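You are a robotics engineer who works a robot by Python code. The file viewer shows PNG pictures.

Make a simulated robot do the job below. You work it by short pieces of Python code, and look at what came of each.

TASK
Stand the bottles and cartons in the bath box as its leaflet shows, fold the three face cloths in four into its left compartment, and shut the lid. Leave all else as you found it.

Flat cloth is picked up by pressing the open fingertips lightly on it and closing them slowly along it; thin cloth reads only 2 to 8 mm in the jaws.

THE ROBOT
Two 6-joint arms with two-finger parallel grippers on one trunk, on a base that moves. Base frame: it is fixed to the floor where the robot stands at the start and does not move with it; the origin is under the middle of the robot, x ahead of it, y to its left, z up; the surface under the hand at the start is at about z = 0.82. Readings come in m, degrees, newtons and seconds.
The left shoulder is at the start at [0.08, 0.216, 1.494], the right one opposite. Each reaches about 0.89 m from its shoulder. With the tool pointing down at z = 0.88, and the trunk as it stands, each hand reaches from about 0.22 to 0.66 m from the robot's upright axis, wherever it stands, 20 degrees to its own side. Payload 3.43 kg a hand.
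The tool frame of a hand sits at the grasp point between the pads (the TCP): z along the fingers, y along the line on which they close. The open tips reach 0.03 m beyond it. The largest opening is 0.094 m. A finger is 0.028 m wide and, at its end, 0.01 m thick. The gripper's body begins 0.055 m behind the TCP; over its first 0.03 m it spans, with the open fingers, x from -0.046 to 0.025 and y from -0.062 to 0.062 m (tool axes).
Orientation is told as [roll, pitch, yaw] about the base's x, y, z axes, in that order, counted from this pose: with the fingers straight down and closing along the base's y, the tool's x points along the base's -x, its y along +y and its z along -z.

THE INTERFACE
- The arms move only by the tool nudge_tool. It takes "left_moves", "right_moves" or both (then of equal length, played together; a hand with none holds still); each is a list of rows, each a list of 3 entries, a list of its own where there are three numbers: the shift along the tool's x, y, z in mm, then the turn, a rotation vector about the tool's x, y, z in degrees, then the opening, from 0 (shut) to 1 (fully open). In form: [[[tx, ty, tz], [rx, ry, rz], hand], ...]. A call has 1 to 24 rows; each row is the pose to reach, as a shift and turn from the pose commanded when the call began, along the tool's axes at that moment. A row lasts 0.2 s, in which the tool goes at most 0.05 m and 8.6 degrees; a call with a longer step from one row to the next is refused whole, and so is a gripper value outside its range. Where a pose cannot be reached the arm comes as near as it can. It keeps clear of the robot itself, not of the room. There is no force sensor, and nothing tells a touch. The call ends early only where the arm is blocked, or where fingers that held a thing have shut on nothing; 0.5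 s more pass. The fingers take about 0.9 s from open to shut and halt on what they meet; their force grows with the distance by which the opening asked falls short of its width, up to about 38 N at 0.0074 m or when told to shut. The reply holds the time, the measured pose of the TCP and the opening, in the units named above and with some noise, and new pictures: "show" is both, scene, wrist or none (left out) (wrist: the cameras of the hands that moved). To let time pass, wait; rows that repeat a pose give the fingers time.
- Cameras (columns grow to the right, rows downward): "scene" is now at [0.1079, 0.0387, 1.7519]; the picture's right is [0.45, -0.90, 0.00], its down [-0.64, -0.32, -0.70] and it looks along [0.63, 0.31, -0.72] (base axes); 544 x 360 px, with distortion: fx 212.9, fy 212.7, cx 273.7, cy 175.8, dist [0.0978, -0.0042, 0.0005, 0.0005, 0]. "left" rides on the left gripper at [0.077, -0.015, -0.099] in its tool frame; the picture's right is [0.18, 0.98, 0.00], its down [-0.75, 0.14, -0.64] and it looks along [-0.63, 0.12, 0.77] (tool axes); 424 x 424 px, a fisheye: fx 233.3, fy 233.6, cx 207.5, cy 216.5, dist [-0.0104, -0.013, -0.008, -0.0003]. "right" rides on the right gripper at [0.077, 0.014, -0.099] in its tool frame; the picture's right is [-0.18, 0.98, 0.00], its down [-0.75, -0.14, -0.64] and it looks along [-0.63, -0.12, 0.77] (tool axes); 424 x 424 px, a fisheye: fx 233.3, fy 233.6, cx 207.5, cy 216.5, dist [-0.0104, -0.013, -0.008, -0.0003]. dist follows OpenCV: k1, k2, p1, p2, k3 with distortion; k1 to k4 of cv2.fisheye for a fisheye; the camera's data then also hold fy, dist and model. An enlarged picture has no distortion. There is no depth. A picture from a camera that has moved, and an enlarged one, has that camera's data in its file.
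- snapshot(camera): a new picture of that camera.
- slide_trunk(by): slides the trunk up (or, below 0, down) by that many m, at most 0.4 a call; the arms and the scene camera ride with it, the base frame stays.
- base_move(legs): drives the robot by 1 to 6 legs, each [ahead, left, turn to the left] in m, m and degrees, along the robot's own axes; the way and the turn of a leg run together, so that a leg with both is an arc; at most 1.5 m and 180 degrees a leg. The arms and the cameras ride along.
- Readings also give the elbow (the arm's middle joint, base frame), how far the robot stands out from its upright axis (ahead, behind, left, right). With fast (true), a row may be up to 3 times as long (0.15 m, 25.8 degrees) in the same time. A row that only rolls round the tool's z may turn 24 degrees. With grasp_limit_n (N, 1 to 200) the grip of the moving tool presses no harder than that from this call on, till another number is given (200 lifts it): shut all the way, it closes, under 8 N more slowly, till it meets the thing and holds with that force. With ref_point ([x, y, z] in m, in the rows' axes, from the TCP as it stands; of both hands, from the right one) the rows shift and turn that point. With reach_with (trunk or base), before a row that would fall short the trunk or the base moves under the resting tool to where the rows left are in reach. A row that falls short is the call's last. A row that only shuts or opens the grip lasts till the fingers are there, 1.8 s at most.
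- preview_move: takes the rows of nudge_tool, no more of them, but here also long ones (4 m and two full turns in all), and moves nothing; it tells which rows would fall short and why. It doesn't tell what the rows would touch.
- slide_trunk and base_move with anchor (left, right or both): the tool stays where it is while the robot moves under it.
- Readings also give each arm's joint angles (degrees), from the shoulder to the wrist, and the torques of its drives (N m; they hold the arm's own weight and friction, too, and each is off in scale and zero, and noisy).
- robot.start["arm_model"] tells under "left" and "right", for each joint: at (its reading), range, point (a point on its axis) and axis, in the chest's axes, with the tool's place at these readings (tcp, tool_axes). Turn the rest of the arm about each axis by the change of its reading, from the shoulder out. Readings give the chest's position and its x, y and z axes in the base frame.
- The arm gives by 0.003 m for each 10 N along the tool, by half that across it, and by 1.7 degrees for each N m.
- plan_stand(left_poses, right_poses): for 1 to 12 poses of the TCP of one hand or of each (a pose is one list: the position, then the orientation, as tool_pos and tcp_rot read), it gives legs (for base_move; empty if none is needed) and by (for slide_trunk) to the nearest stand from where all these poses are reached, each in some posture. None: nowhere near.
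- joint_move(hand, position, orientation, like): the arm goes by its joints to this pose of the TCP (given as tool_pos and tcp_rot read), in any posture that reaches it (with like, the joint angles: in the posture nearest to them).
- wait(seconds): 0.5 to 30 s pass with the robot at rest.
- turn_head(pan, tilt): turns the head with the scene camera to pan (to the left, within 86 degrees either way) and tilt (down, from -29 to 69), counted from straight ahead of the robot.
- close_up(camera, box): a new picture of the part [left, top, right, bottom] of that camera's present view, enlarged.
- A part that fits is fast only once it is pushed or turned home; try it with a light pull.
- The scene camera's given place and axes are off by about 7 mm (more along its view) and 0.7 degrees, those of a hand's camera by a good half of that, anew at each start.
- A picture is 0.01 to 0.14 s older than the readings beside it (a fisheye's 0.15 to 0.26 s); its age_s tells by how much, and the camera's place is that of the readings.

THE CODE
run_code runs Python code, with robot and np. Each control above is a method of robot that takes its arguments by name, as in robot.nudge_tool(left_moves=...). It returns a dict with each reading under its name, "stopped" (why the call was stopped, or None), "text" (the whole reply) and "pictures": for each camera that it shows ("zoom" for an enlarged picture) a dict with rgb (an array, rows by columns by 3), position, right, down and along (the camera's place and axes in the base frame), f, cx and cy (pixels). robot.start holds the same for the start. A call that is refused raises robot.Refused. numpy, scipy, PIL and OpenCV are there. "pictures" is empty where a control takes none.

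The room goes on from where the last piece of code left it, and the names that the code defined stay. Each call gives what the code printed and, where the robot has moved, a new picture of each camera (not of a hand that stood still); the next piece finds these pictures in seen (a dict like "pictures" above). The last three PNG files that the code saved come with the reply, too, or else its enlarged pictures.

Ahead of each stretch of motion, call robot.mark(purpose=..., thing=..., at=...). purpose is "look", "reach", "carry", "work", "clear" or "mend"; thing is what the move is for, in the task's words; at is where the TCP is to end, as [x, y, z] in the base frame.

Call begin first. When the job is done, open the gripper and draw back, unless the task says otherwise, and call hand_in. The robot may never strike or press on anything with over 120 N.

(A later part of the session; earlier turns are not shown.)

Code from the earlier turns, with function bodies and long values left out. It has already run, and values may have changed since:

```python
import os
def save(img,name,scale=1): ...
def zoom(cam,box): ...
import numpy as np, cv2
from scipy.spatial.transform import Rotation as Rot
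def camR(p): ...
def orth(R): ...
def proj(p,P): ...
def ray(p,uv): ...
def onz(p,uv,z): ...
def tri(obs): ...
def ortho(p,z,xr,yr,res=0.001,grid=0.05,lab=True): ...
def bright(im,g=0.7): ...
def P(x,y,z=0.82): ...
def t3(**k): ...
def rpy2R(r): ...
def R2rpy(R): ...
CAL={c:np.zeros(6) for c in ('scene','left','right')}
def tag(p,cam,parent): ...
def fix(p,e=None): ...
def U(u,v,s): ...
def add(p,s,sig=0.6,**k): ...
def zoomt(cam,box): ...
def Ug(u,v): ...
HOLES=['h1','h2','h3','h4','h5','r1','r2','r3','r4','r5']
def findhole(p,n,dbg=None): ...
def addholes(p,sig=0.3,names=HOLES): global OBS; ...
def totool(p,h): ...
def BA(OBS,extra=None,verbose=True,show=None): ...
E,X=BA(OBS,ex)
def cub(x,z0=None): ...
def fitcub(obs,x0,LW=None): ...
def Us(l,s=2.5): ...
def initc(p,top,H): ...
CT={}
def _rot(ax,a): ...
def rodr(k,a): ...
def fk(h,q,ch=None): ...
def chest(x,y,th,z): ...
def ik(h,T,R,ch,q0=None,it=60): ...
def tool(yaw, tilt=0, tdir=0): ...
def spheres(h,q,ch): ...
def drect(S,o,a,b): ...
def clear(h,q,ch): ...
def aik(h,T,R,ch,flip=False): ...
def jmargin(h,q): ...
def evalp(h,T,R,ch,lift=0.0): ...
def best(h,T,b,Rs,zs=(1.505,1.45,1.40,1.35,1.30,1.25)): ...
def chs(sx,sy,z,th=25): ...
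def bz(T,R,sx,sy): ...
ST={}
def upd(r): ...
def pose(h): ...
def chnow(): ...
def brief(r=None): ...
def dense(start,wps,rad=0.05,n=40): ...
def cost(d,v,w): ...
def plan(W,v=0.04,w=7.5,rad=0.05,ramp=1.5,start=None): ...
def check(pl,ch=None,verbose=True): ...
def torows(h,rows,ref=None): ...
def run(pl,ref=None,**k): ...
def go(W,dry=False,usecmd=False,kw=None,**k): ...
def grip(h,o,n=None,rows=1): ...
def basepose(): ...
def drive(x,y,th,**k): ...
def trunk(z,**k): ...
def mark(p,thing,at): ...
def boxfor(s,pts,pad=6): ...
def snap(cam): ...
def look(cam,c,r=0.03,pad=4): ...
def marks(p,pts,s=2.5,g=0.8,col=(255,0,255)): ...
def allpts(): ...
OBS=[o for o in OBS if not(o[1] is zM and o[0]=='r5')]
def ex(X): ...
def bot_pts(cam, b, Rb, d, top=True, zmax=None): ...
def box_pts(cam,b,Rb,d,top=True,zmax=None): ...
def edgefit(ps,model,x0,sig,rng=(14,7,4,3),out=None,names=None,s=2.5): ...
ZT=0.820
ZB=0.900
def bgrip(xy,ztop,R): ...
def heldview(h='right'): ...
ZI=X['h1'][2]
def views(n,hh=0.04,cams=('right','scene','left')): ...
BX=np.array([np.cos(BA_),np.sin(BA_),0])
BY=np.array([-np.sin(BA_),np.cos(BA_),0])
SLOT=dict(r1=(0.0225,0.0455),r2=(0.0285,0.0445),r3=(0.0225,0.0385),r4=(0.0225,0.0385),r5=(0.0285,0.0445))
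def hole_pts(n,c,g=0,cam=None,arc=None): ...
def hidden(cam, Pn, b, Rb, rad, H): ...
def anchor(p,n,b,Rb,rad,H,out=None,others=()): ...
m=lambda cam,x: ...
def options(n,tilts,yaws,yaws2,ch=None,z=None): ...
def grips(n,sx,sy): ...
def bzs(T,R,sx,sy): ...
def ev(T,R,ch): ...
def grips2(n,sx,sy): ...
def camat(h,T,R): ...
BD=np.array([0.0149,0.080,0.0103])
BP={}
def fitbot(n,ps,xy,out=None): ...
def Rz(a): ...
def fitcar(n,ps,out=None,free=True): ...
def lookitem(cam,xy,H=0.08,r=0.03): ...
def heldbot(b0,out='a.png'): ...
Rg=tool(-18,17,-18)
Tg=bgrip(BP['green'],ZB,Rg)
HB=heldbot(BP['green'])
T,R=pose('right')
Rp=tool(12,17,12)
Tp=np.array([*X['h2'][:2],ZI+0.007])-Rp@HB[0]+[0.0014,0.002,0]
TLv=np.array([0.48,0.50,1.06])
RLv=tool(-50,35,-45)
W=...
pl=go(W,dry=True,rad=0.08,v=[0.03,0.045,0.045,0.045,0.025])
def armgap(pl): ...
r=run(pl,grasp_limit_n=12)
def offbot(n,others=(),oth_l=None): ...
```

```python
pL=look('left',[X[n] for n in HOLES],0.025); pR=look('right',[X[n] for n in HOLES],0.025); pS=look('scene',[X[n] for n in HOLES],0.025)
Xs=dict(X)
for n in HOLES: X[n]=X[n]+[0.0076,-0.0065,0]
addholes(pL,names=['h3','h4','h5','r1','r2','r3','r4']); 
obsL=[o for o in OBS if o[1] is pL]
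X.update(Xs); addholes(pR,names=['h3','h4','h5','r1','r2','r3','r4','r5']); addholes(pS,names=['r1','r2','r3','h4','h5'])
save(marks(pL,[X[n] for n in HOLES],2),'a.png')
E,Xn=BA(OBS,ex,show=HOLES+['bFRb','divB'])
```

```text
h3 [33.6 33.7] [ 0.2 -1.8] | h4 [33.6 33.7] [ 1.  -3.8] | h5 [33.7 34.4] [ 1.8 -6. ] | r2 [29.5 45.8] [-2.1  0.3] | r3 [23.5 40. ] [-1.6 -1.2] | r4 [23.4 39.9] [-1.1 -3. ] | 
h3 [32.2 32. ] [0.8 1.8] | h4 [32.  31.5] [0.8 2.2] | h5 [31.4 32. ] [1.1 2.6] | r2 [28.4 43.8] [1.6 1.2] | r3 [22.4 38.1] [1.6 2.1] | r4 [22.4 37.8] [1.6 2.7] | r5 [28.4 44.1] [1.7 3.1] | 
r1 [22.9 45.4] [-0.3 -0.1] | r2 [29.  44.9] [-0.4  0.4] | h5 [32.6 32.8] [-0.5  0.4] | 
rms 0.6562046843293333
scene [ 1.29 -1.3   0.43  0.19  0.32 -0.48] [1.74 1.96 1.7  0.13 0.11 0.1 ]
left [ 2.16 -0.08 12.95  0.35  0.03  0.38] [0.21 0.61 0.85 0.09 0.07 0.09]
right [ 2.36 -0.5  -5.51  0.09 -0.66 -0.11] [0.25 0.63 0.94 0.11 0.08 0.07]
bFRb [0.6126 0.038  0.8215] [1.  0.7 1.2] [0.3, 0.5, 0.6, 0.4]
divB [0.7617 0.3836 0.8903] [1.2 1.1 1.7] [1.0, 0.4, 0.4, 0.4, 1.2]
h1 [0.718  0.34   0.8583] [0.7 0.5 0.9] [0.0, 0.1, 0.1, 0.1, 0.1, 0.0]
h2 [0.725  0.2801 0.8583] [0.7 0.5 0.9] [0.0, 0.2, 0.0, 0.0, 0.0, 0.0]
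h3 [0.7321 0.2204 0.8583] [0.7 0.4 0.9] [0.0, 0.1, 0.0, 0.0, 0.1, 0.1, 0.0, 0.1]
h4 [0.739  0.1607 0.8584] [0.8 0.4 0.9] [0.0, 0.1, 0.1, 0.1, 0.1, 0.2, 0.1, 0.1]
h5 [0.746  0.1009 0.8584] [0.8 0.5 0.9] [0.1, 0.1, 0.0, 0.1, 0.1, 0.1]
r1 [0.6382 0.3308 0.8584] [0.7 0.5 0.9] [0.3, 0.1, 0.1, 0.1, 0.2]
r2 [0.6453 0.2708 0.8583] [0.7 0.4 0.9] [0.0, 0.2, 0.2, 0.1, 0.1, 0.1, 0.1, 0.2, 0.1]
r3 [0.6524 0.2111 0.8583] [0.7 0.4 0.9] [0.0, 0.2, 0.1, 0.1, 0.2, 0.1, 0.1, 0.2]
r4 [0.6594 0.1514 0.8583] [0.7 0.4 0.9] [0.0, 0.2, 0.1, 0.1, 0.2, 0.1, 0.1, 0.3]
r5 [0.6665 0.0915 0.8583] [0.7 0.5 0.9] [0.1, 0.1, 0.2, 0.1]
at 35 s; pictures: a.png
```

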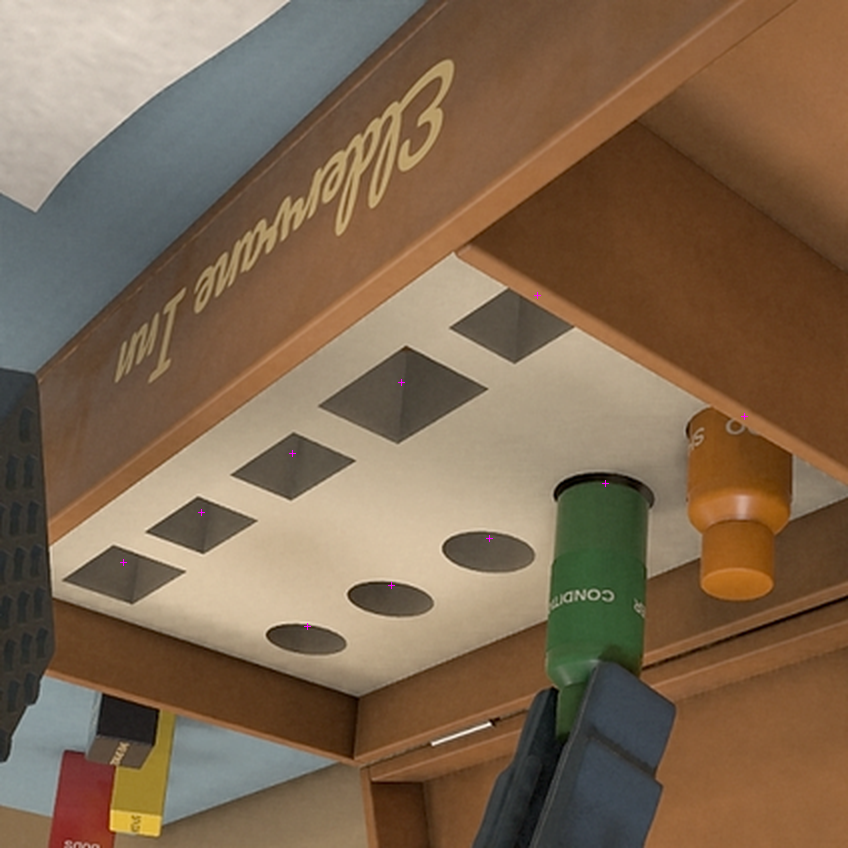

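```python
CAL.update(E); X.update(Xn); ZI=X['h1'][2]; ZT=0.8213; ZB=ZT+0.080; BD=np.array([0.015,0.080,0.0103])
s=open('lib6.py').read()
s=s.replace("j=g.argmax(1)\n","\n            if 'mask' in q:\n                xy=uv[:,None]+ss[None,:,None]*nn[:,None]; g=g*map_coordinates(q['mask'],[xy[...,1],xy[...,0]],order=1,mode='nearest')\n            j=g.argmax(1)\n").replace("**2); \n","**2)\n").replace("BD=[0.014,0.079,0.010]","")
open('lib6.py','w').write(s); exec(s)
def rim(n,c):
    if n[0]=='h': a=np.linspace(0,2*np.pi,80); return c+0.0162*np.stack([np.cos(a),np.sin(a),0*a],1)
    w,l=SLOT[n]; return np.array([c+i*w/2*BX+j*l/2*BY for i,j in((1,1),(1,-1),(-1,-1),(-1,1),(1,1))])
def anchor(p,n,b,Rb,rad,H,out=None,others=()):
    cam=fix(p)['position']; ns=[n]+list(others)
    def allp(d,g):
        L=[hole_pts(k,X[k]+d,g) for k in ns]; return np.vstack([l[0] for l in L]),np.vstack([l[1] for l in L])
    keep=~hidden(cam,allp(np.zeros(3),0)[0],b,Rb,rad,H)
    def m(cam,x):
        Pn,Tn=allp(x[:3]/1000,x[3]/1000); return Pn[keep],Tn[keep]
    x=edgefit(p,m,[0,0,0,0],[1.5,1.5,0.7,0.1],rng=(12,6,3),out=out,s=2)
    q=dict(p); q['position']=np.asarray(p['position'])-x[:3]/1000
    mk=np.ones(p['rgb'].shape[:2],np.float32); cv2.polylines(mk,[np.round(proj(fix(q),rim(n,X[n]))*16).astype(np.int32)],False,0,5,shift=4); q['mask']=mk
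    return q
def offbot(n,others=(),oth_l=None):
    T,R=pose('right'); b=T+R@HB[0]; Rb=R@HB[1]; ol=others if oth_l is None else oth_l
    V=[look('right',[X[n],X[n]+[0,0,0.04]]+[X[k] for k in others],0.022),look('left',[X[n],X[n]+[0,0,0.04]]+[X[k] for k in ol],0.022)]
    VA=[anchor(p,n,b,Rb,0.0175,0.08,out=f+'.png',others=o) for p,f,o in zip(V,'ab',(others,ol))]
    m=lambda cam,x: bot_pts(cam,b+x[:3]/1000,Rot.from_rotvec(np.radians([x[3],x[4],0])).as_matrix(),BD,top=False,zmax=0.04)
    x1=edgefit(VA[0],m,[0,0,0,0,0],[3,3,.3,1,1]); print('right only: bottom - hole',(b+x1[:3]/1000-X[n])*1000)
    x=edgefit(VA[::-1],m,x1,[3,3,3,1,1],out='b.png',s=2); d=b+x[:3]/1000-X[n]; print('both: bottom - hole (mm)',d*1000,'tilt',x[3:])
    save(marks(VA[0],m(fix(VA[0])['position'],x)[0],2),'a.png'); os.remove('c.png') if os.path.exists('c.png') else None
    return d
d=offbot('h2',['h3'])
```

```text
fit [ 0.83  0.86 -0.63  0.14] sd [0.23 0.09 0.31 0.04] inliers 36/36
fit [0.26 0.22 1.53 0.15] sd [0.66 0.67 0.47 0.06] inliers 40/40
fit [-0.75 -1.26  0.04 -0.46 -2.59] sd [0.27 0.09 0.29 0.3  1.41] inliers 31/34
right only: bottom - hole [-0.5396  0.7582  3.562 ]
fit [-0.86 -1.33 -0.   -0.75 -1.99] sd [0.11 0.08 0.11 0.18 0.29] inliers 63/71
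both: bottom - hole (mm) [-0.6486  0.6894  3.5206] tilt [-0.7486 -1.9942]
at 35 s; pictures: b.png, a.png
```

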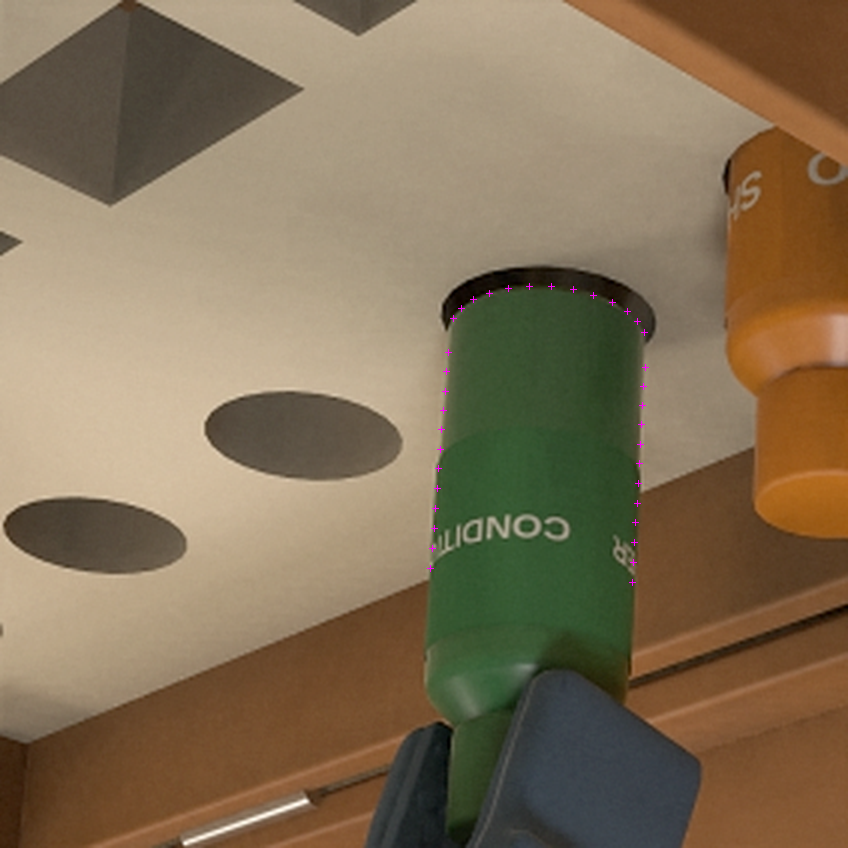

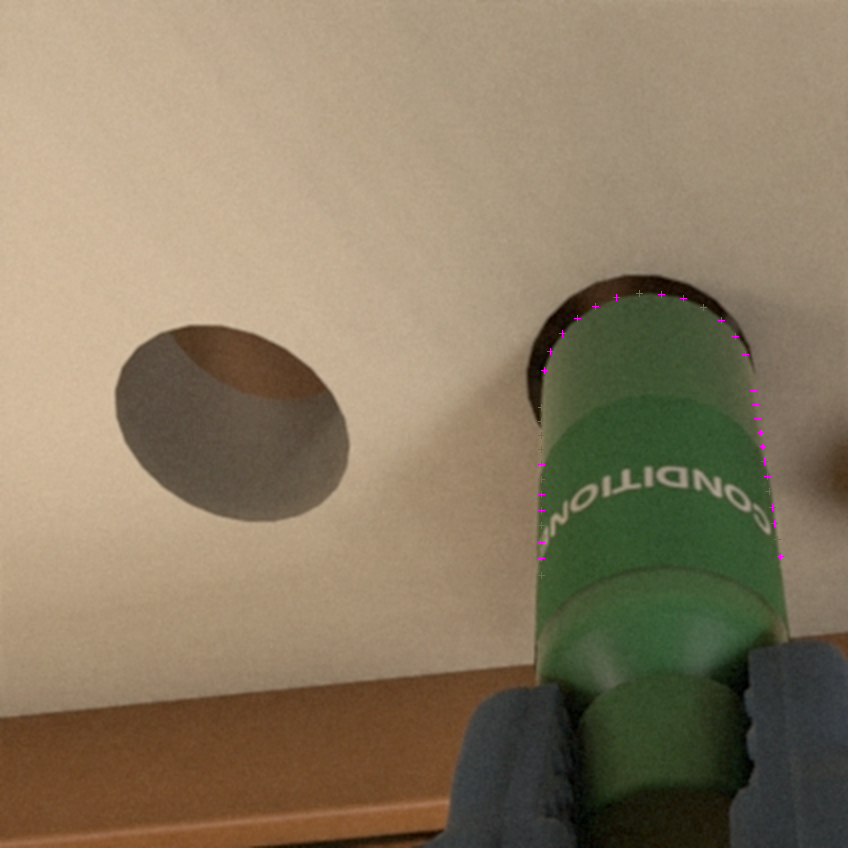

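```python
def insert(thing,d,rv=(0,0,0),depth=0.0303,hz=0.003,op=0.40):
    T,R=pose('right'); b=T+R@HB[0]; D=Rot.from_rotvec(-np.radians(rv)).as_matrix(); R2=D@R
    b1=b-np.array([d[0],d[1],max(0,d[2]-hz)]); b2=np.array([b1[0],b1[1],b[2]-d[2]-depth]); T1=b1-R2@HB[0]; T2=b2-R2@HB[0]
    bm=np.array([b1[0],b1[1],b[2]-d[2]-0.004]); Tm=bm-R2@HB[0]
    mark('carry',thing,T2)
    r=go({'right':[(T1,R2),(Tm,R2),(T2,R2)]},v=[0.003,0.004,0.009],w=1.2,rad=0.0005); brief(r); print('err',(pose('right')[0]-T2)*1000)
    return r
r=insert('green bottle',d,(-0.5,-1.5,0))
p=look('right',[X['h2'],X['h2']+[0,0,0.05]],0.03); save(p['rgb'],'a.png',2); p=look('left',[X['h2'],X['h2']+[0,0,0.05]],0.04); save(p['rgb'],'b.png',2)
```

```text
right rows 8 clear(leaf,lid,wall) [0.107 0.04  0.138] at [6 7 7] jmargin 42@1 min elbow 48 max dq 2 end q [-17.  32.   0.  48.  -5. -66.  21.]
t 36.9 stopped: None | chest [0.0863, 0.17, 1.4935] base [0.0851, 0.1693, 15.0]
  left [0.4799, 0.4998, 1.0598] [3.5, -34.9, -51.0] w 0.0941 q [17.7, 0.0, 0.0, 114.2, 35.1, -102.9, -70.9] tq [-0.63, 8.99, 0.32, 6.71, 0.63, 0.22, 0.03]
  right [0.7226, 0.2793, 0.922] [0.5, -16.0, 12.1] w 0.0199 q [-17.5, 32.0, 0.0, 49.0, -5.5, -65.8, 21.7] tq [0.16, 19.69, 0.09, 7.89, -0.01, 0.42, 0.05]
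err [-0.5101 -0.1901 -0.0702]
at 37 s; pictures: scene, right, a.png, b.png
```

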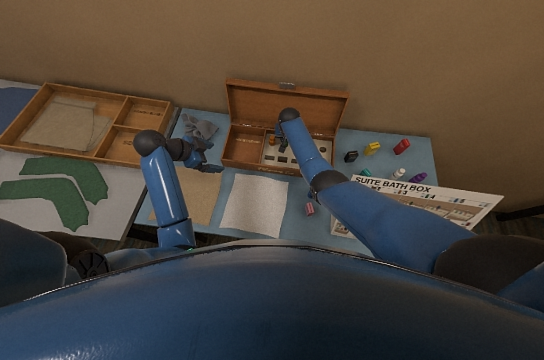

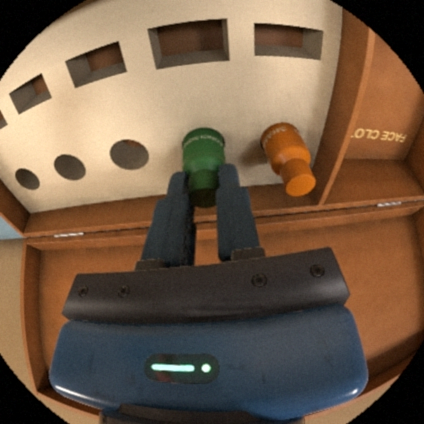

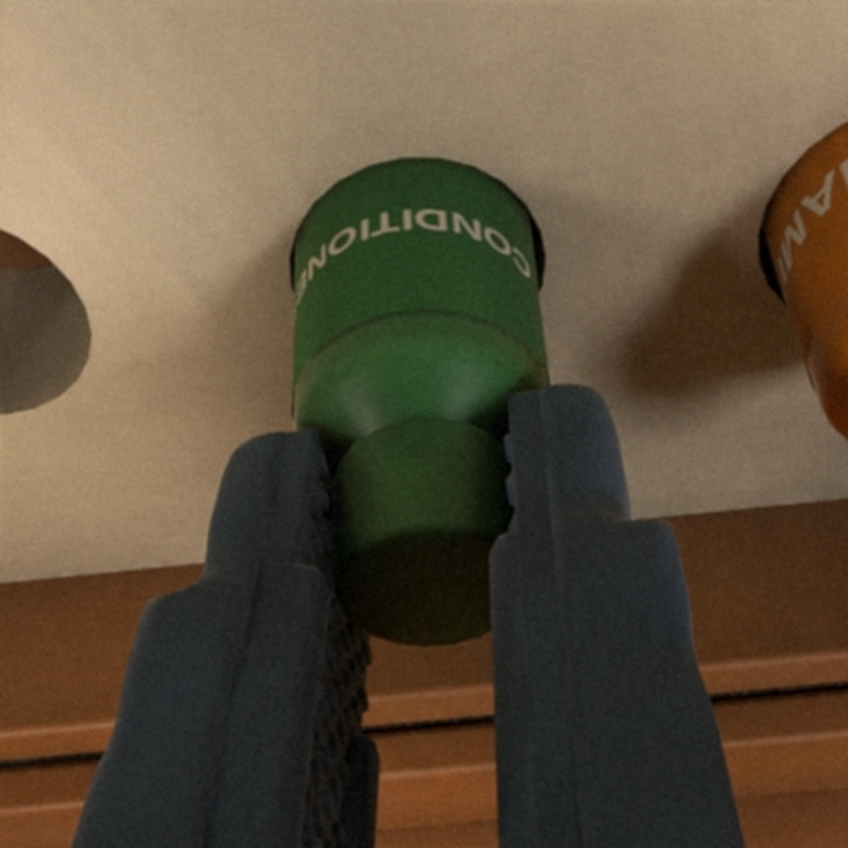

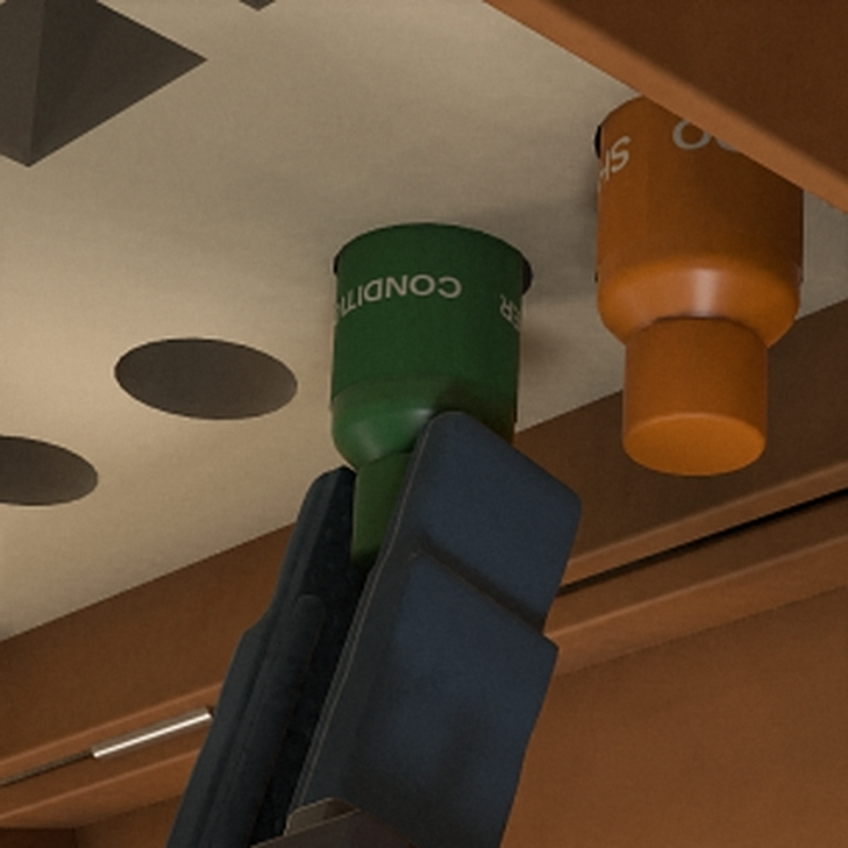

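```python
T,R=pose('right'); mark('clear','green bottle',T)
r=grip('right',0.40)
Rg=tool(10,2,10); Tg=bgrip(X['blue'],ZB,Rg)
mark('reach','blue bottle',Tg)
W={'right':[(T+[-0.01,-0.002,0.06],R,0.42),(Tg+[0.01,0.015,0.085],Rg,0.5),(Tg+[0,0,0.035],Rg,0.5)]}
r=go(W,rad=0.04,v=[0.03,0.045,0.025]); brief(r)
BP['blue']=fitbot('blue',lookitem('right',X['blue']),X['blue'],out='a.png'); print(BP['blue'])
CT['pink'][:]=[0.4495,0.1062,26.5,0.043,0.020,0.056]
c=fitcar('pink',lookitem('right',CT['pink'],0.056),out='b.png'); print(c)
```

```text
grip [0.0381] None
right rows 11 clear(leaf,lid,wall) [0.028 0.045 0.14 ] at [10  0  0] jmargin 8@7 min elbow 52 max dq 10 end q [  -8.   -5.    0.  107.   -0. -100.   13.]
t 40.8 stopped: None | chest [0.0862, 0.1699, 1.4935] base [0.0851, 0.1694, 15.0]
  left [0.4799, 0.4998, 1.0598] [3.5, -34.9, -51.0] w 0.0941 q [17.7, 0.0, 0.0, 114.2, 35.1, -102.9, -70.9] tq [-0.62, 8.81, 0.38, 6.89, 0.61, 0.24, -0.02]
  right [0.5229, 0.1081, 0.9539] [-0.2, -1.8, 10.0] w 0.047 q [-8.1, -5.0, 0.0, 107.0, -0.6, -100.3, 12.8] tq [-0.77, 8.69, -0.12, 7.35, 0.04, 0.2, -0.01]
fit [0.61 0.37 0.08] sd [0.11 0.04 0.22] inliers 39/50
[0.5238 0.1083]
fit [-0.05 -0.69 -0.02 -0.18 -0.64  0.35 -0.46] sd [0.16 0.08 0.5  0.08 0.54 0.27 2.23] inliers 53/54
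[ 0.4494  0.1055 26.3214  0.0424  0.0203  0.0555]
at 41 s; pictures: scene, right, a.png, b.png
```

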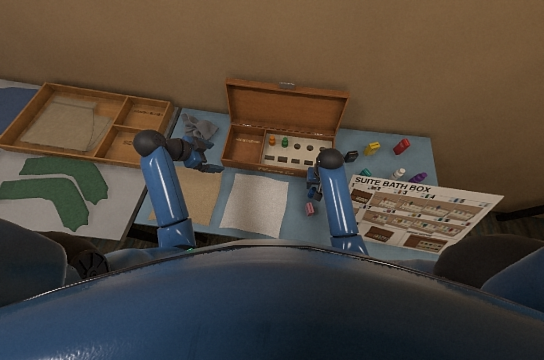

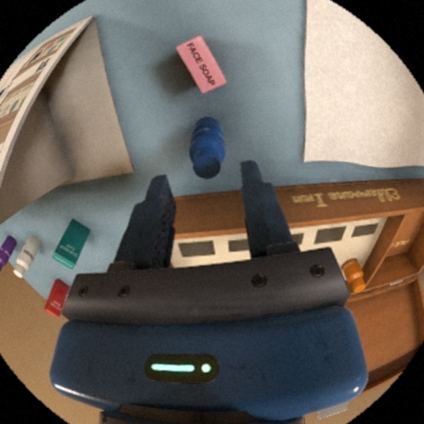

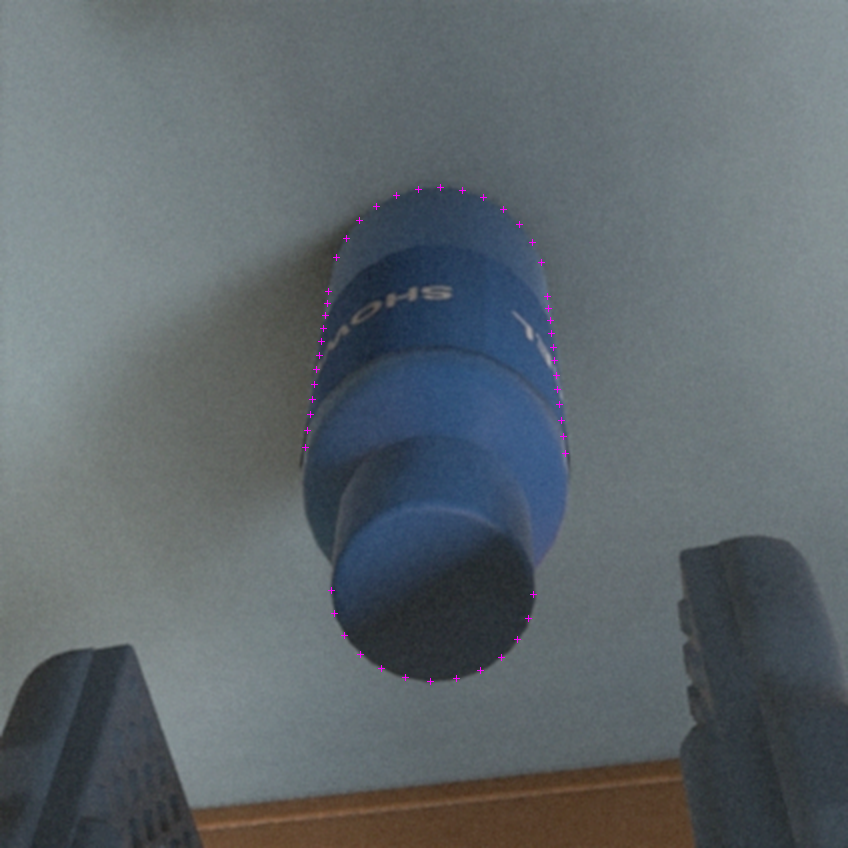

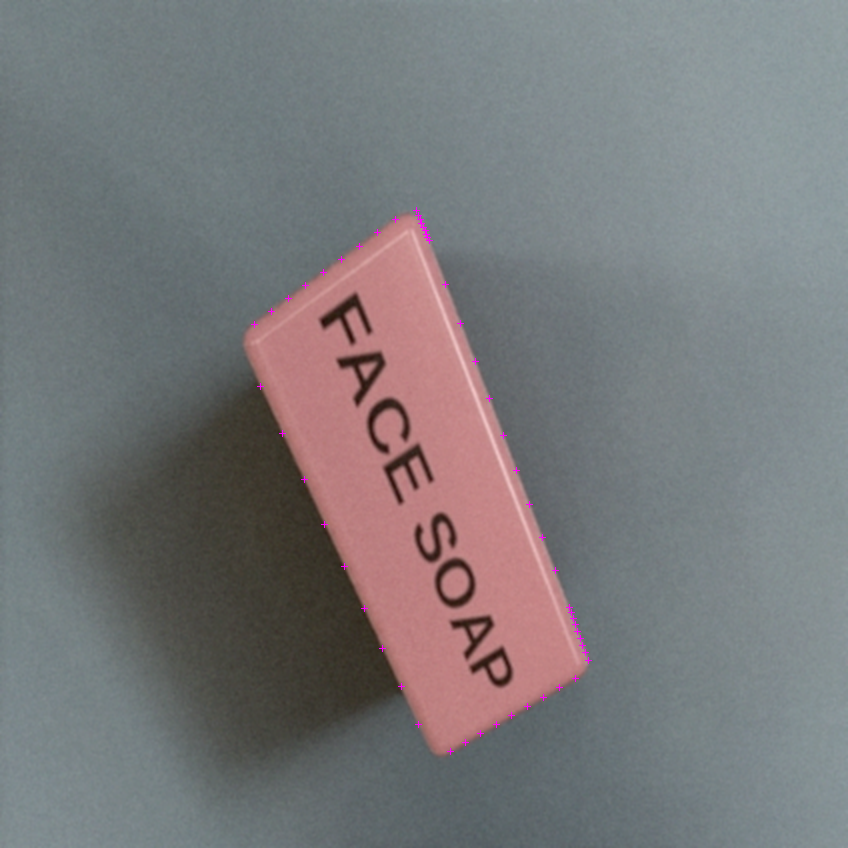

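```python
CT['pink'][:]=[0.4494,0.1055,26.3,0.0425,0.020,0.0555]
Tg=bgrip(BP['blue'],ZB,Rg)
r=go({'right':[(Tg,Rg,0.42)]},v=0.015); print('err',(pose('right')[0]-Tg)*1000,ST['right_tcp_rot'])
r=grip('right',0,12)
HB=heldbot(BP['blue'],'c.png')
T,R=pose('right'); Rp=tool(10,2,10); Tp=np.array([*X['h3'][:2],ZI+0.008])-Rp@HB[0]+[0.001,0.001,0]
W={'right':[(T+[0,0,0.105],R),(Tp+[0,0,0.055],Rp),(Tp,Rp)]}
pl=go(W,dry=True,rad=0.035,v=[0.035,0.045,0.022])
print([ (np.round(a+b@HB[0],3)).tolist() for a,b,c in pl['right']])
```

```text
right rows 4 clear(leaf,lid,wall) [0.029 0.251 0.34 ] at [0 3 0] jmargin 16@0 min elbow 101 max dq 3 end q [ -8.  -5.   0. 101.  -0. -93.  13.]
err [0.2127 0.2766 0.6134] [-0.2, -2.2, 10.0]
grip [0.0199] None
fit [-0.21 -0.18  0.64 -0.04 -0.21] sd [0.17 0.06 0.52 0.09 0.23] inliers 36/49
in hand [ 0.0034 -0.0001  0.0957] [-0.0332 -0.0022 -0.9994]
right rows 12 clear(leaf,lid,wall) [0.029 0.057 0.119] at [ 1 11 11] jmargin 3@3 min elbow 49 max dq 13 end q [-10.  37.   0.  49.  -1. -84.  15.]
[[0.524, 0.108, 0.834], [0.524, 0.108, 0.865], [0.524, 0.108, 0.898], [0.543, 0.119, 0.925], [0.581, 0.139, 0.925], [0.619, 0.16, 0.924], [0.657, 0.18, 0.923], [0.695, 0.201, 0.922], [0.728, 0.218, 0.912], [0.733, 0.221, 0.892], [0.733, 0.221, 0.873], [0.733, 0.221, 0.866]]
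at 44 s; pictures: scene, right, c.png
```

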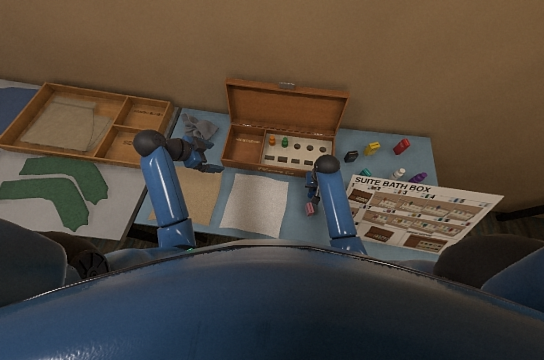

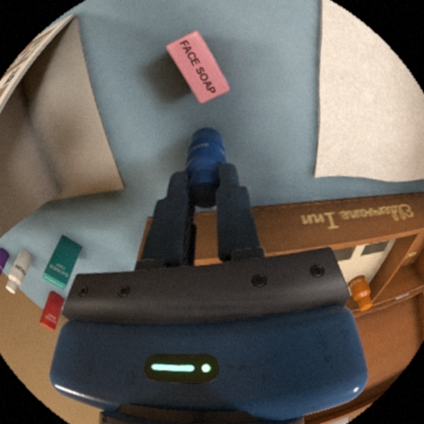

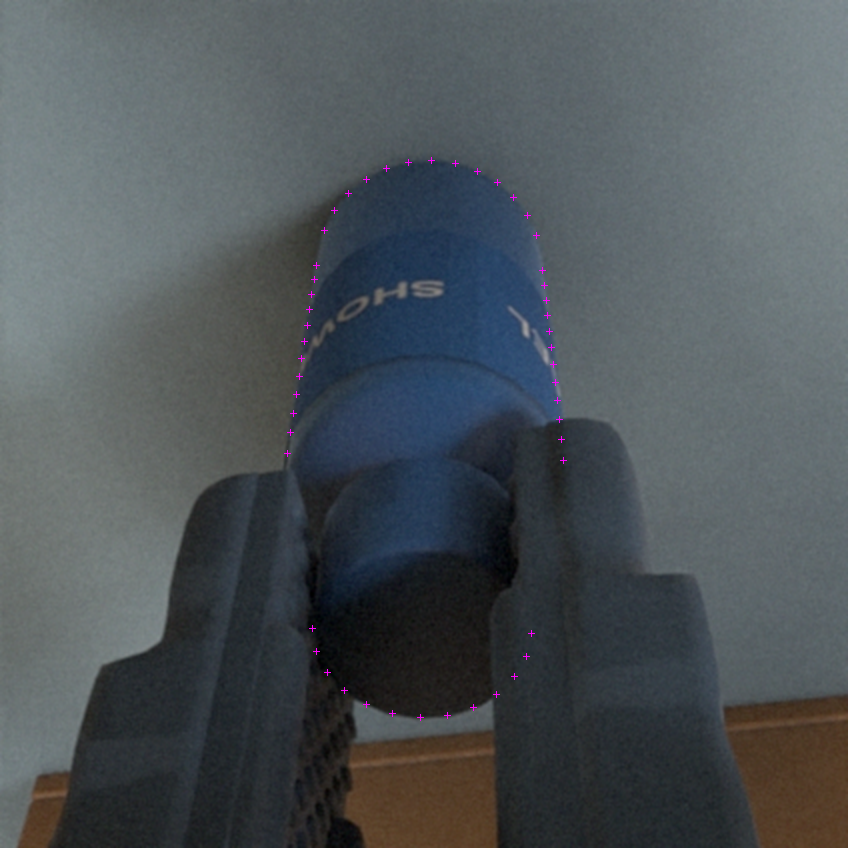

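```python
W={'right':[(T+[0,0,0.105],tool(10,6,10)),(Tp+[0,0,0.055],Rp),(Tp,Rp)]}
mark('carry','blue bottle',Tp)
r=go(W,rad=0.035,v=[0.035,0.045,0.022]); brief(r)
d=offbot('h3',['h4'])
```

```text
right rows 12 clear(leaf,lid,wall) [0.028 0.057 0.119] at [ 1 11 11] jmargin 7@3 min elbow 49 max dq 14 end q [-10.  37.   0.  49.  -1. -84.  15.]
t 47.2 stopped: None | chest [0.0865, 0.1701, 1.4935] base [0.0851, 0.1694, 15.0]
  left [0.4801, 0.4999, 1.0597] [3.4, -34.9, -51.0] w 0.0941 q [17.7, 0.0, 0.0, 114.2, 35.1, -102.9, -70.9] tq [-0.52, 9.01, 0.61, 6.87, 0.59, 0.28, 0.05]
  right [0.7333, 0.2214, 0.9621] [0.1, -2.1, 10.0] w 0.0199 q [-10.3, 36.6, 0.0, 49.8, -0.4, -84.3, 15.1] tq [-0.06, 20.04, 0.59, 8.13, 0.13, 0.17, 0.03]
fit [0.65 0.37 0.82 0.17] sd [0.15 0.09 0.33 0.04] inliers 39/39
fit [-0.09 -0.89 -2.47  0.1 ] sd [0.7  0.8  0.48 0.06] inliers 45/45
fit [-1.19 -0.34 -0.06  0.19 -0.33] sd [0.14 0.07 0.3  0.19 0.63] inliers 28/34
right only: bottom - hole [0.1858 0.7636 7.9742]
fit [-0.88 -0.37 -1.06  0.19  0.5 ] sd [0.07 0.07 0.1  0.22 0.3 ] inliers 61/67
both: bottom - hole (mm) [0.5003 0.738  6.977 ] tilt [0.1854 0.4961]
at 47 s; pictures: scene, right, b.png, a.png
```

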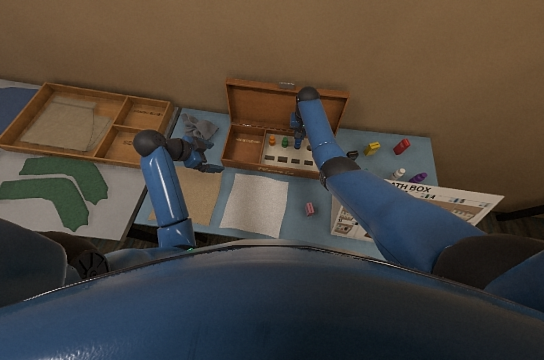

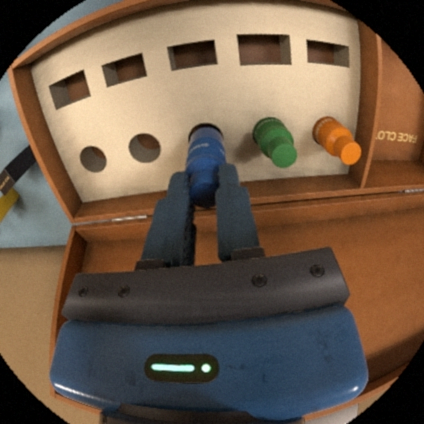

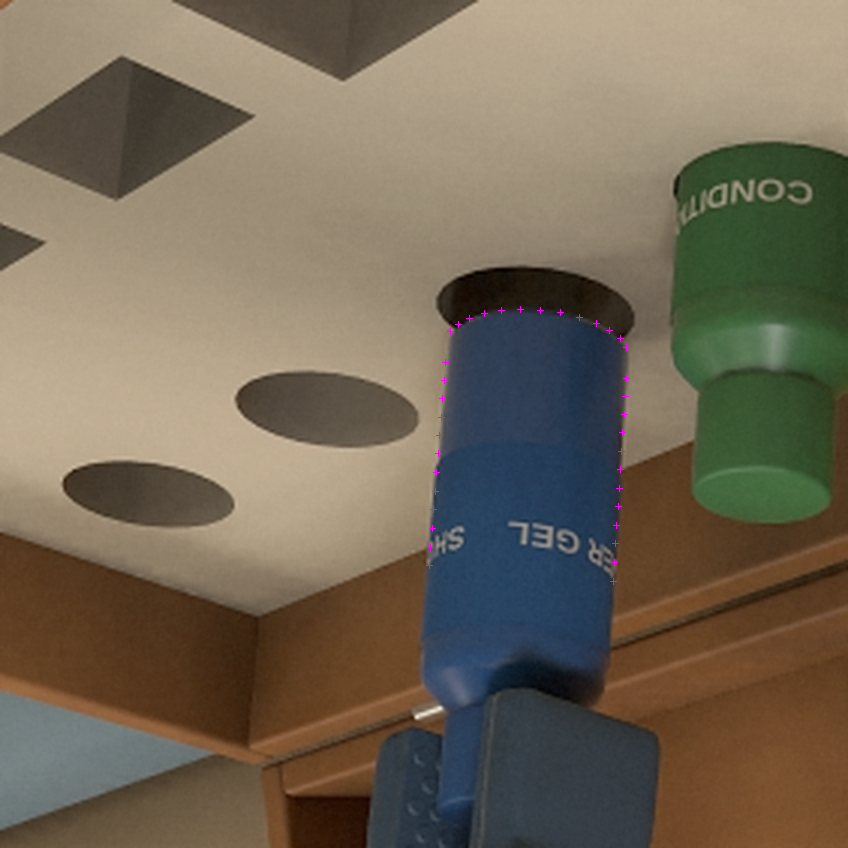

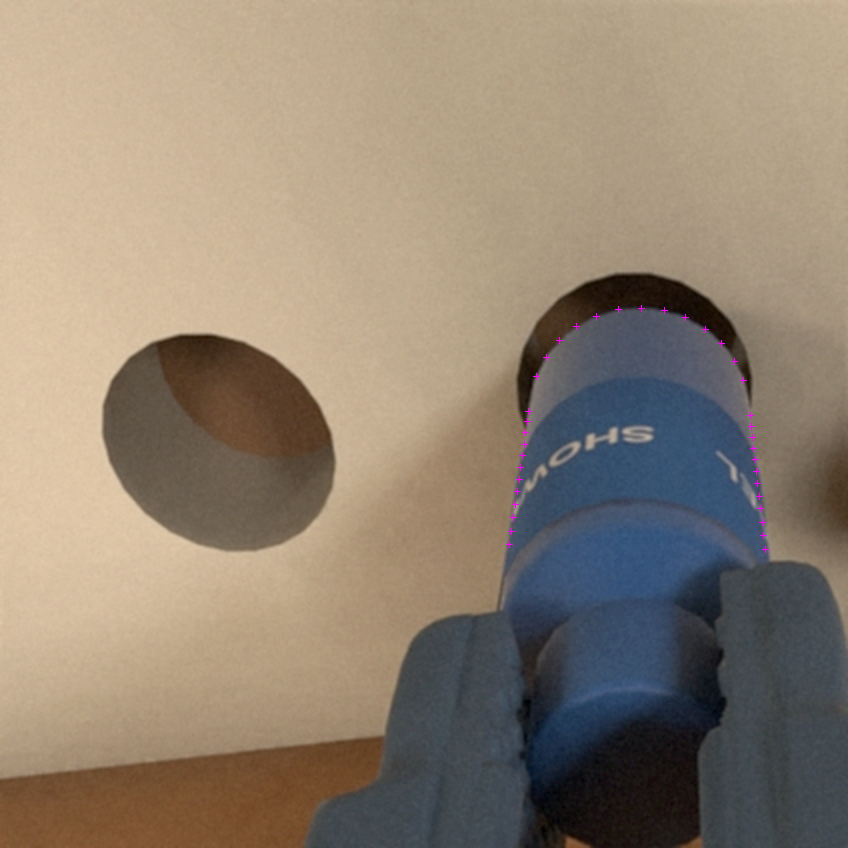

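```python
r=insert('blue bottle',d)
p=look('left',[X['h3'],X['h3']+[0,0,0.05]],0.04); save(p['rgb'],'b.png',2)
T,R=pose('right')
for t in(-3,-5,-7):
    Rg=tool(-15,t,-15); Tg=bgrip(X['white'],ZB,Rg)
    W={'right':[(T+[-0.005,0,0.06],R,0.42),(Tg+[0.01,0.05,0.10],tool(-12,t,-12),0.5),(Tg+[0,0,0.035],Rg,0.5),(Tg,Rg,0.42)]}
    pl=go(W,dry=True,rad=0.04,v=[0.03,0.045,0.025,0.015])
options('white',(-3,-5,-7),(-25,-15,0),(6.7,15))
```

```text
right rows 8 clear(leaf,lid,wall) [0.092 0.044 0.119] at [3 7 0] jmargin 31@0 min elbow 38 max dq 3 end q [-10.  39.   0.  38.  -0. -75.  15.]
t 49.2 stopped: None | chest [0.0863, 0.1699, 1.4935] base [0.0851, 0.1693, 15.0]
  left [0.4799, 0.4998, 1.0598] [3.5, -34.9, -51.0] w 0.0941 q [17.7, 0.0, 0.0, 114.2, 35.1, -102.9, -70.9] tq [-0.31, 9.07, 0.4, 7.0, 0.63, 0.24, 0.01]
  right [0.7325, 0.2202, 0.9247] [0.1, -2.1, 10.0] w 0.0199 q [-10.2, 39.1, 0.0, 38.2, -0.4, -75.3, 15.1] tq [-0.03, 21.33, 0.55, 7.17, 0.16, 0.1, 0.02]
err [-0.2997 -0.462  -0.123 ]
right rows 18 clear(leaf,lid,wall) [0.027 0.049 0.121] at [17  0  0] jmargin 11@9 min elbow 42 max dq 9 end q [ 38.  34.   0.  46.  -0. -83.  -8.]
right rows 18 clear(leaf,lid,wall) [0.034 0.049 0.121] at [6 0 0] jmargin 10@9 min elbow 41 max dq 9 end q [ 38.  36.   0.  41.  -1. -83.  -8.]
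right rows 18 clear(leaf,lid,wall) [0.034 0.049 0.121] at [6 0 0] jmargin 9@10 min elbow 36 max dq 9 end q [ 38.  39.   0.  36.  -1. -82.  -8.]
tilt -3 pick | -25: el 46 jm 32 cl [0.027 0.244]| -15: el 46 jm 32 cl [0.027 0.244]| 0: el 46 jm 32 cl [0.027 0.247]
      place | 6: el 35 jm 33 cl [0.075 0.041]| 15: el 35 jm 33 cl [0.076 0.036]
tilt -5 pick | -25: el 41 jm 32 cl [0.034 0.244]| -15: el 41 jm 32 cl [0.034 0.244]| 0: el 42 jm 32 cl [0.033 0.247]
      place | 6: el 29 jm 27 cl [0.088 0.038]| 15: el 28 jm 26 cl [0.089 0.032]
tilt -7 pick | -25: el 36 jm 33 cl [0.042 0.244]| -15: el 36 jm 33 cl [0.042 0.244]| 0: el 38 jm 32 cl [0.041 0.246]
      place | 6: --| 15: --
at 49 s; pictures: scene, right, b.png
```

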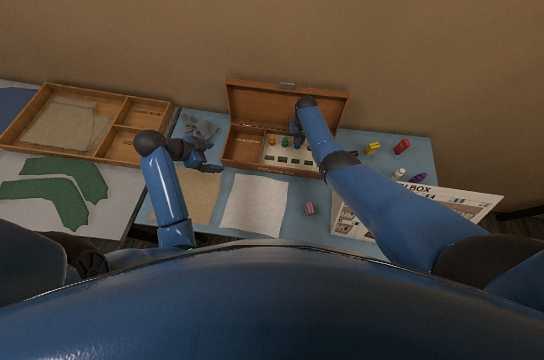

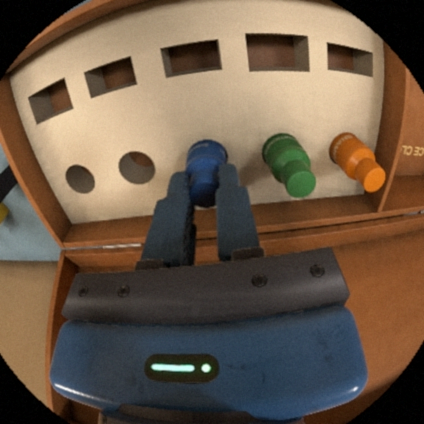

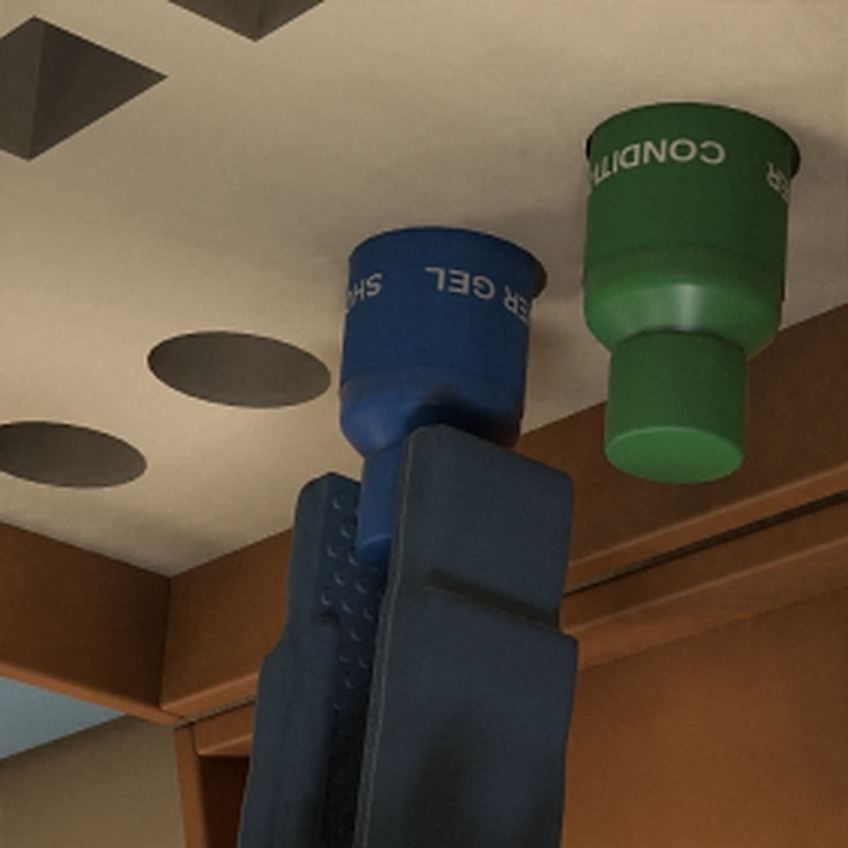

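```python
mark('clear','blue bottle',T); r=grip('right',0.40)
T,R=pose('right'); Rg=tool(-12,-4,-12); Tg=bgrip(X['white'],ZB,Rg)
mark('reach','white bottle',Tg)
W={'right':[(T+[0,0,0.06],R,0.42),(Tg+[0.02,0.05,0.09],tool(-10,-4,-10),0.5),(Tg+[0,0,0.035],Rg,0.5)]}
r=go(W,rad=0.04,v=[0.03,0.045,0.025]); brief(r)
BP['white']=fitbot('white',lookitem('right',X['white']),X['white'],out='a.png'); print(BP['white'])
CT['teal'][:]=[0.6640,-0.096,46.6,0.036,0.020,0.066]
c=fitcar('teal',lookitem('right',CT['teal'],0.066),out='b.png'); print(c)
```

```text
grip [0.0378] None
right rows 15 clear(leaf,lid,wall) [0.033 0.048 0.119] at [6 0 0] jmargin 13@9 min elbow 42 max dq 9 end q [ 38.  33.   0.  54.  -1. -91. -11.]
t 53.4 stopped: None | chest [0.0864, 0.1697, 1.4935] base [0.0851, 0.1693, 15.0]
  left [0.48, 0.4996, 1.0599] [3.5, -34.9, -51.0] w 0.0941 q [17.7, 0.0, 0.0, 114.2, 35.1, -102.9, -70.9] tq [-0.31, 8.84, 0.34, 7.0, 0.6, 0.23, 0.04]
  right [0.7048, -0.2293, 0.9524] [0.1, 4.2, -12.0] w 0.0479 q [38.0, 33.2, 0.0, 53.8, -0.7, -91.1, -11.2] tq [-0.49, 19.3, 0.43, 6.88, 0.03, -0.01, 0.0]
fit [-0.96  0.13  1.32] sd [0.09 0.05 0.25] inliers 42/50
[ 0.7025 -0.2283]
fit [-0.5  -1.71 -0.04 -0.62 -1.48 -0.79  4.46] sd [0.08 0.25 0.5  0.21 0.18 0.11 0.34] inliers 53/53
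[ 0.6635 -0.0977 45.9838  0.0345  0.0192  0.0705]
at 53 s; pictures: scene, right, a.png, b.png
```

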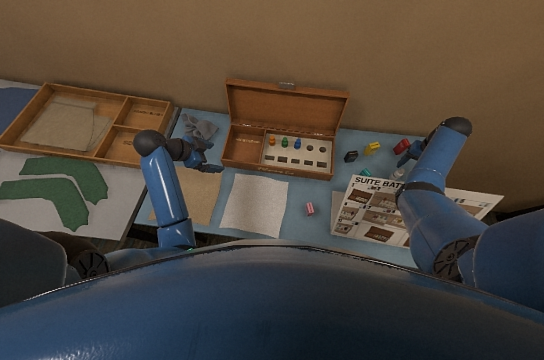

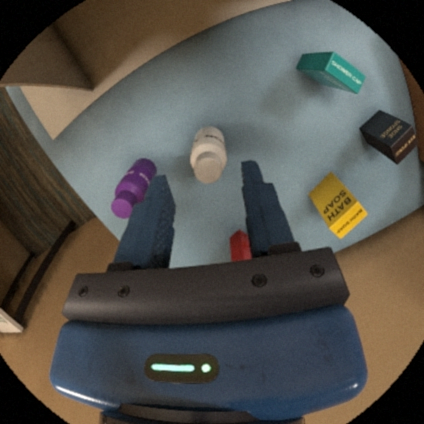

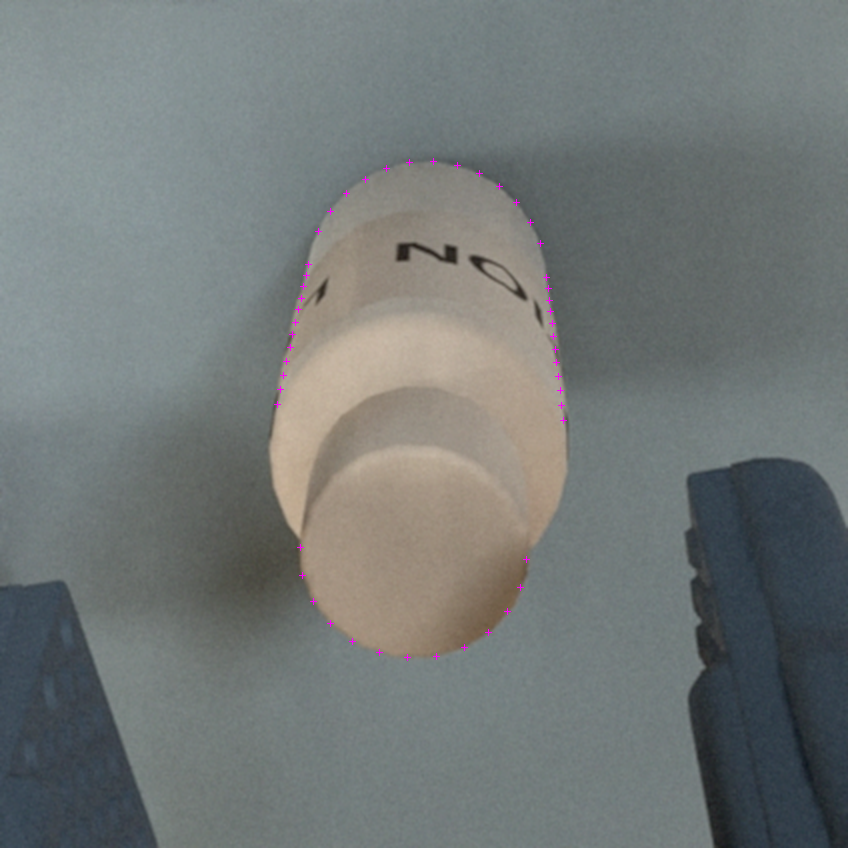

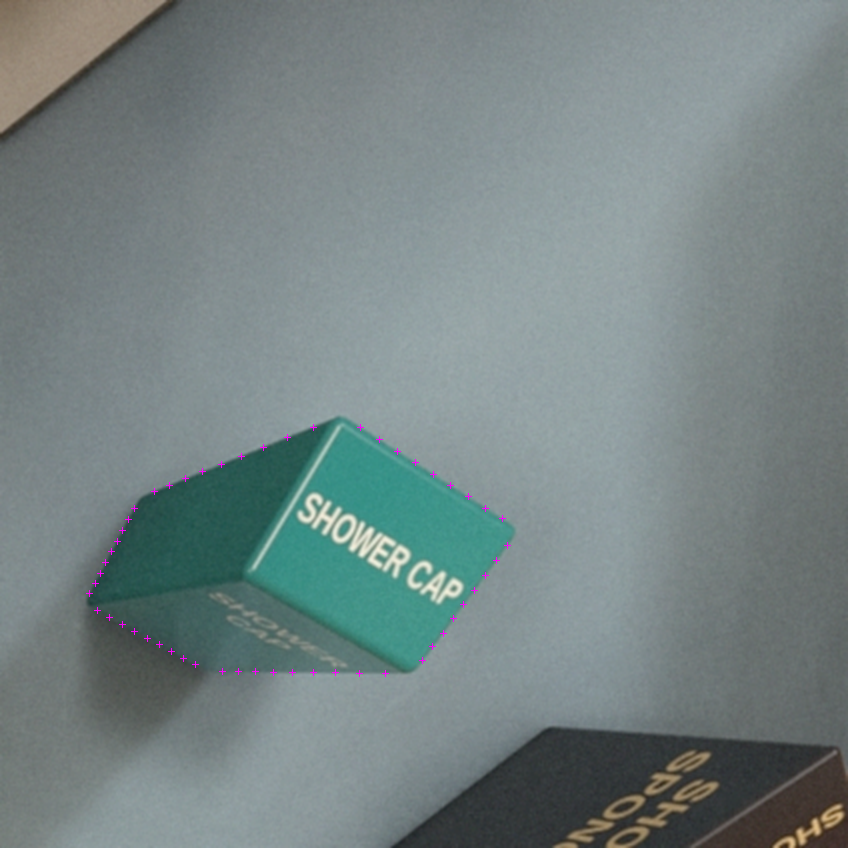

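```python
CT['teal'][:]=[0.6635,-0.0977,46.0,0.0355,0.020,0.070]
CT['black'][:]=[0.7465,-0.0306,114.7,0.042,0.026,0.062]
for n in('black','yellow'):
    c=fitcar(n,lookitem('right',CT[n],0.066)); print(n,c); CT[n][[0,1,2,5]]=c[[0,1,2,5]]
Tg=bgrip(BP['white'],ZB,Rg)
r=go({'right':[(Tg,Rg,0.42)]},v=0.015); print('err',(pose('right')[0]-Tg)*1000,ST['right_tcp_rot'])
r=grip('right',0,12)
HB=heldbot(BP['white'],'c.png')
T,R=pose('right'); Rp=tool(8,-4,8); Tp=np.array([*X['h4'][:2],ZI+0.008])-Rp@HB[0]+[0.0005,0.0005,0]
W={'right':[(T+[0.012,0,0.125],tool(-10,-2,-10)),([0.735,-0.03,1.04],tool(0,-2,0)),(Tp+[0,0,0.07],Rp),(Tp,Rp)]}
pl=go(W,dry=True,rad=0.04,v=[0.035,0.045,0.045,0.022])
print([ (np.round(a+b@HB[0],3)).tolist() for a,b,c in pl['right']])
```

```text
fit [-1.5  -1.12 -0.07  0.23 -0.75 -1.66  1.66] sd [0.25 0.37 0.5  0.33 0.15 0.19 0.23] inliers 52/54
black [  0.745   -0.0317 114.9299   0.0413   0.0243   0.0637]
fit [-2.06  0.19 -0.02  0.15 -0.2  -0.07  2.52] sd [0.4  0.19 0.5  0.16 0.11 0.38 0.36] inliers 54/54
yellow [  0.8089  -0.1144 121.6524   0.0418   0.0259   0.0685]
right rows 4 clear(leaf,lid,wall) [0.03  0.245 0.179] at [3 3 0] jmargin 25@0 min elbow 44 max dq 4 end q [ 38.  35.   0.  44.  -1. -83. -11.]
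err [ 0.0384  0.4645 -0.7464] [-0.1, 4.0, -12.0]
grip [0.0199] None
fit [-0.71  0.88  2.99 -0.16 -1.  ] sd [0.12 0.07 0.51 0.1  0.17] inliers 41/47
in hand [-0.0042  0.0005  0.0926] [ 0.0891 -0.0026 -0.996 ]
right rows 17 clear(leaf,lid,wall) [0.033 0.05  0.108] at [ 0 16 16] jmargin 7@7 min elbow 45 max dq 8 end q [ -4.  39.   0.  45.   1. -88.  11.]
[[0.703, -0.228, 0.836], [0.707, -0.228, 0.866], [0.711, -0.228, 0.899], [0.715, -0.224, 0.931], [0.721, -0.191, 0.949], [0.725, -0.148, 0.948], [0.729, -0.106, 0.948], [0.733, -0.064, 0.948], [0.736, -0.021, 0.946], [0.737, 0.021, 0.944], [0.738, 0.064, 0.942], [0.738, 0.106, 0.939], [0.739, 0.147, 0.931], [0.739, 0.16, 0.913], [0.739, 0.161, 0.892], [0.739, 0.161, 0.873], [0.739, 0.161, 0.866]]
at 57 s; pictures: scene, right, c.png
```

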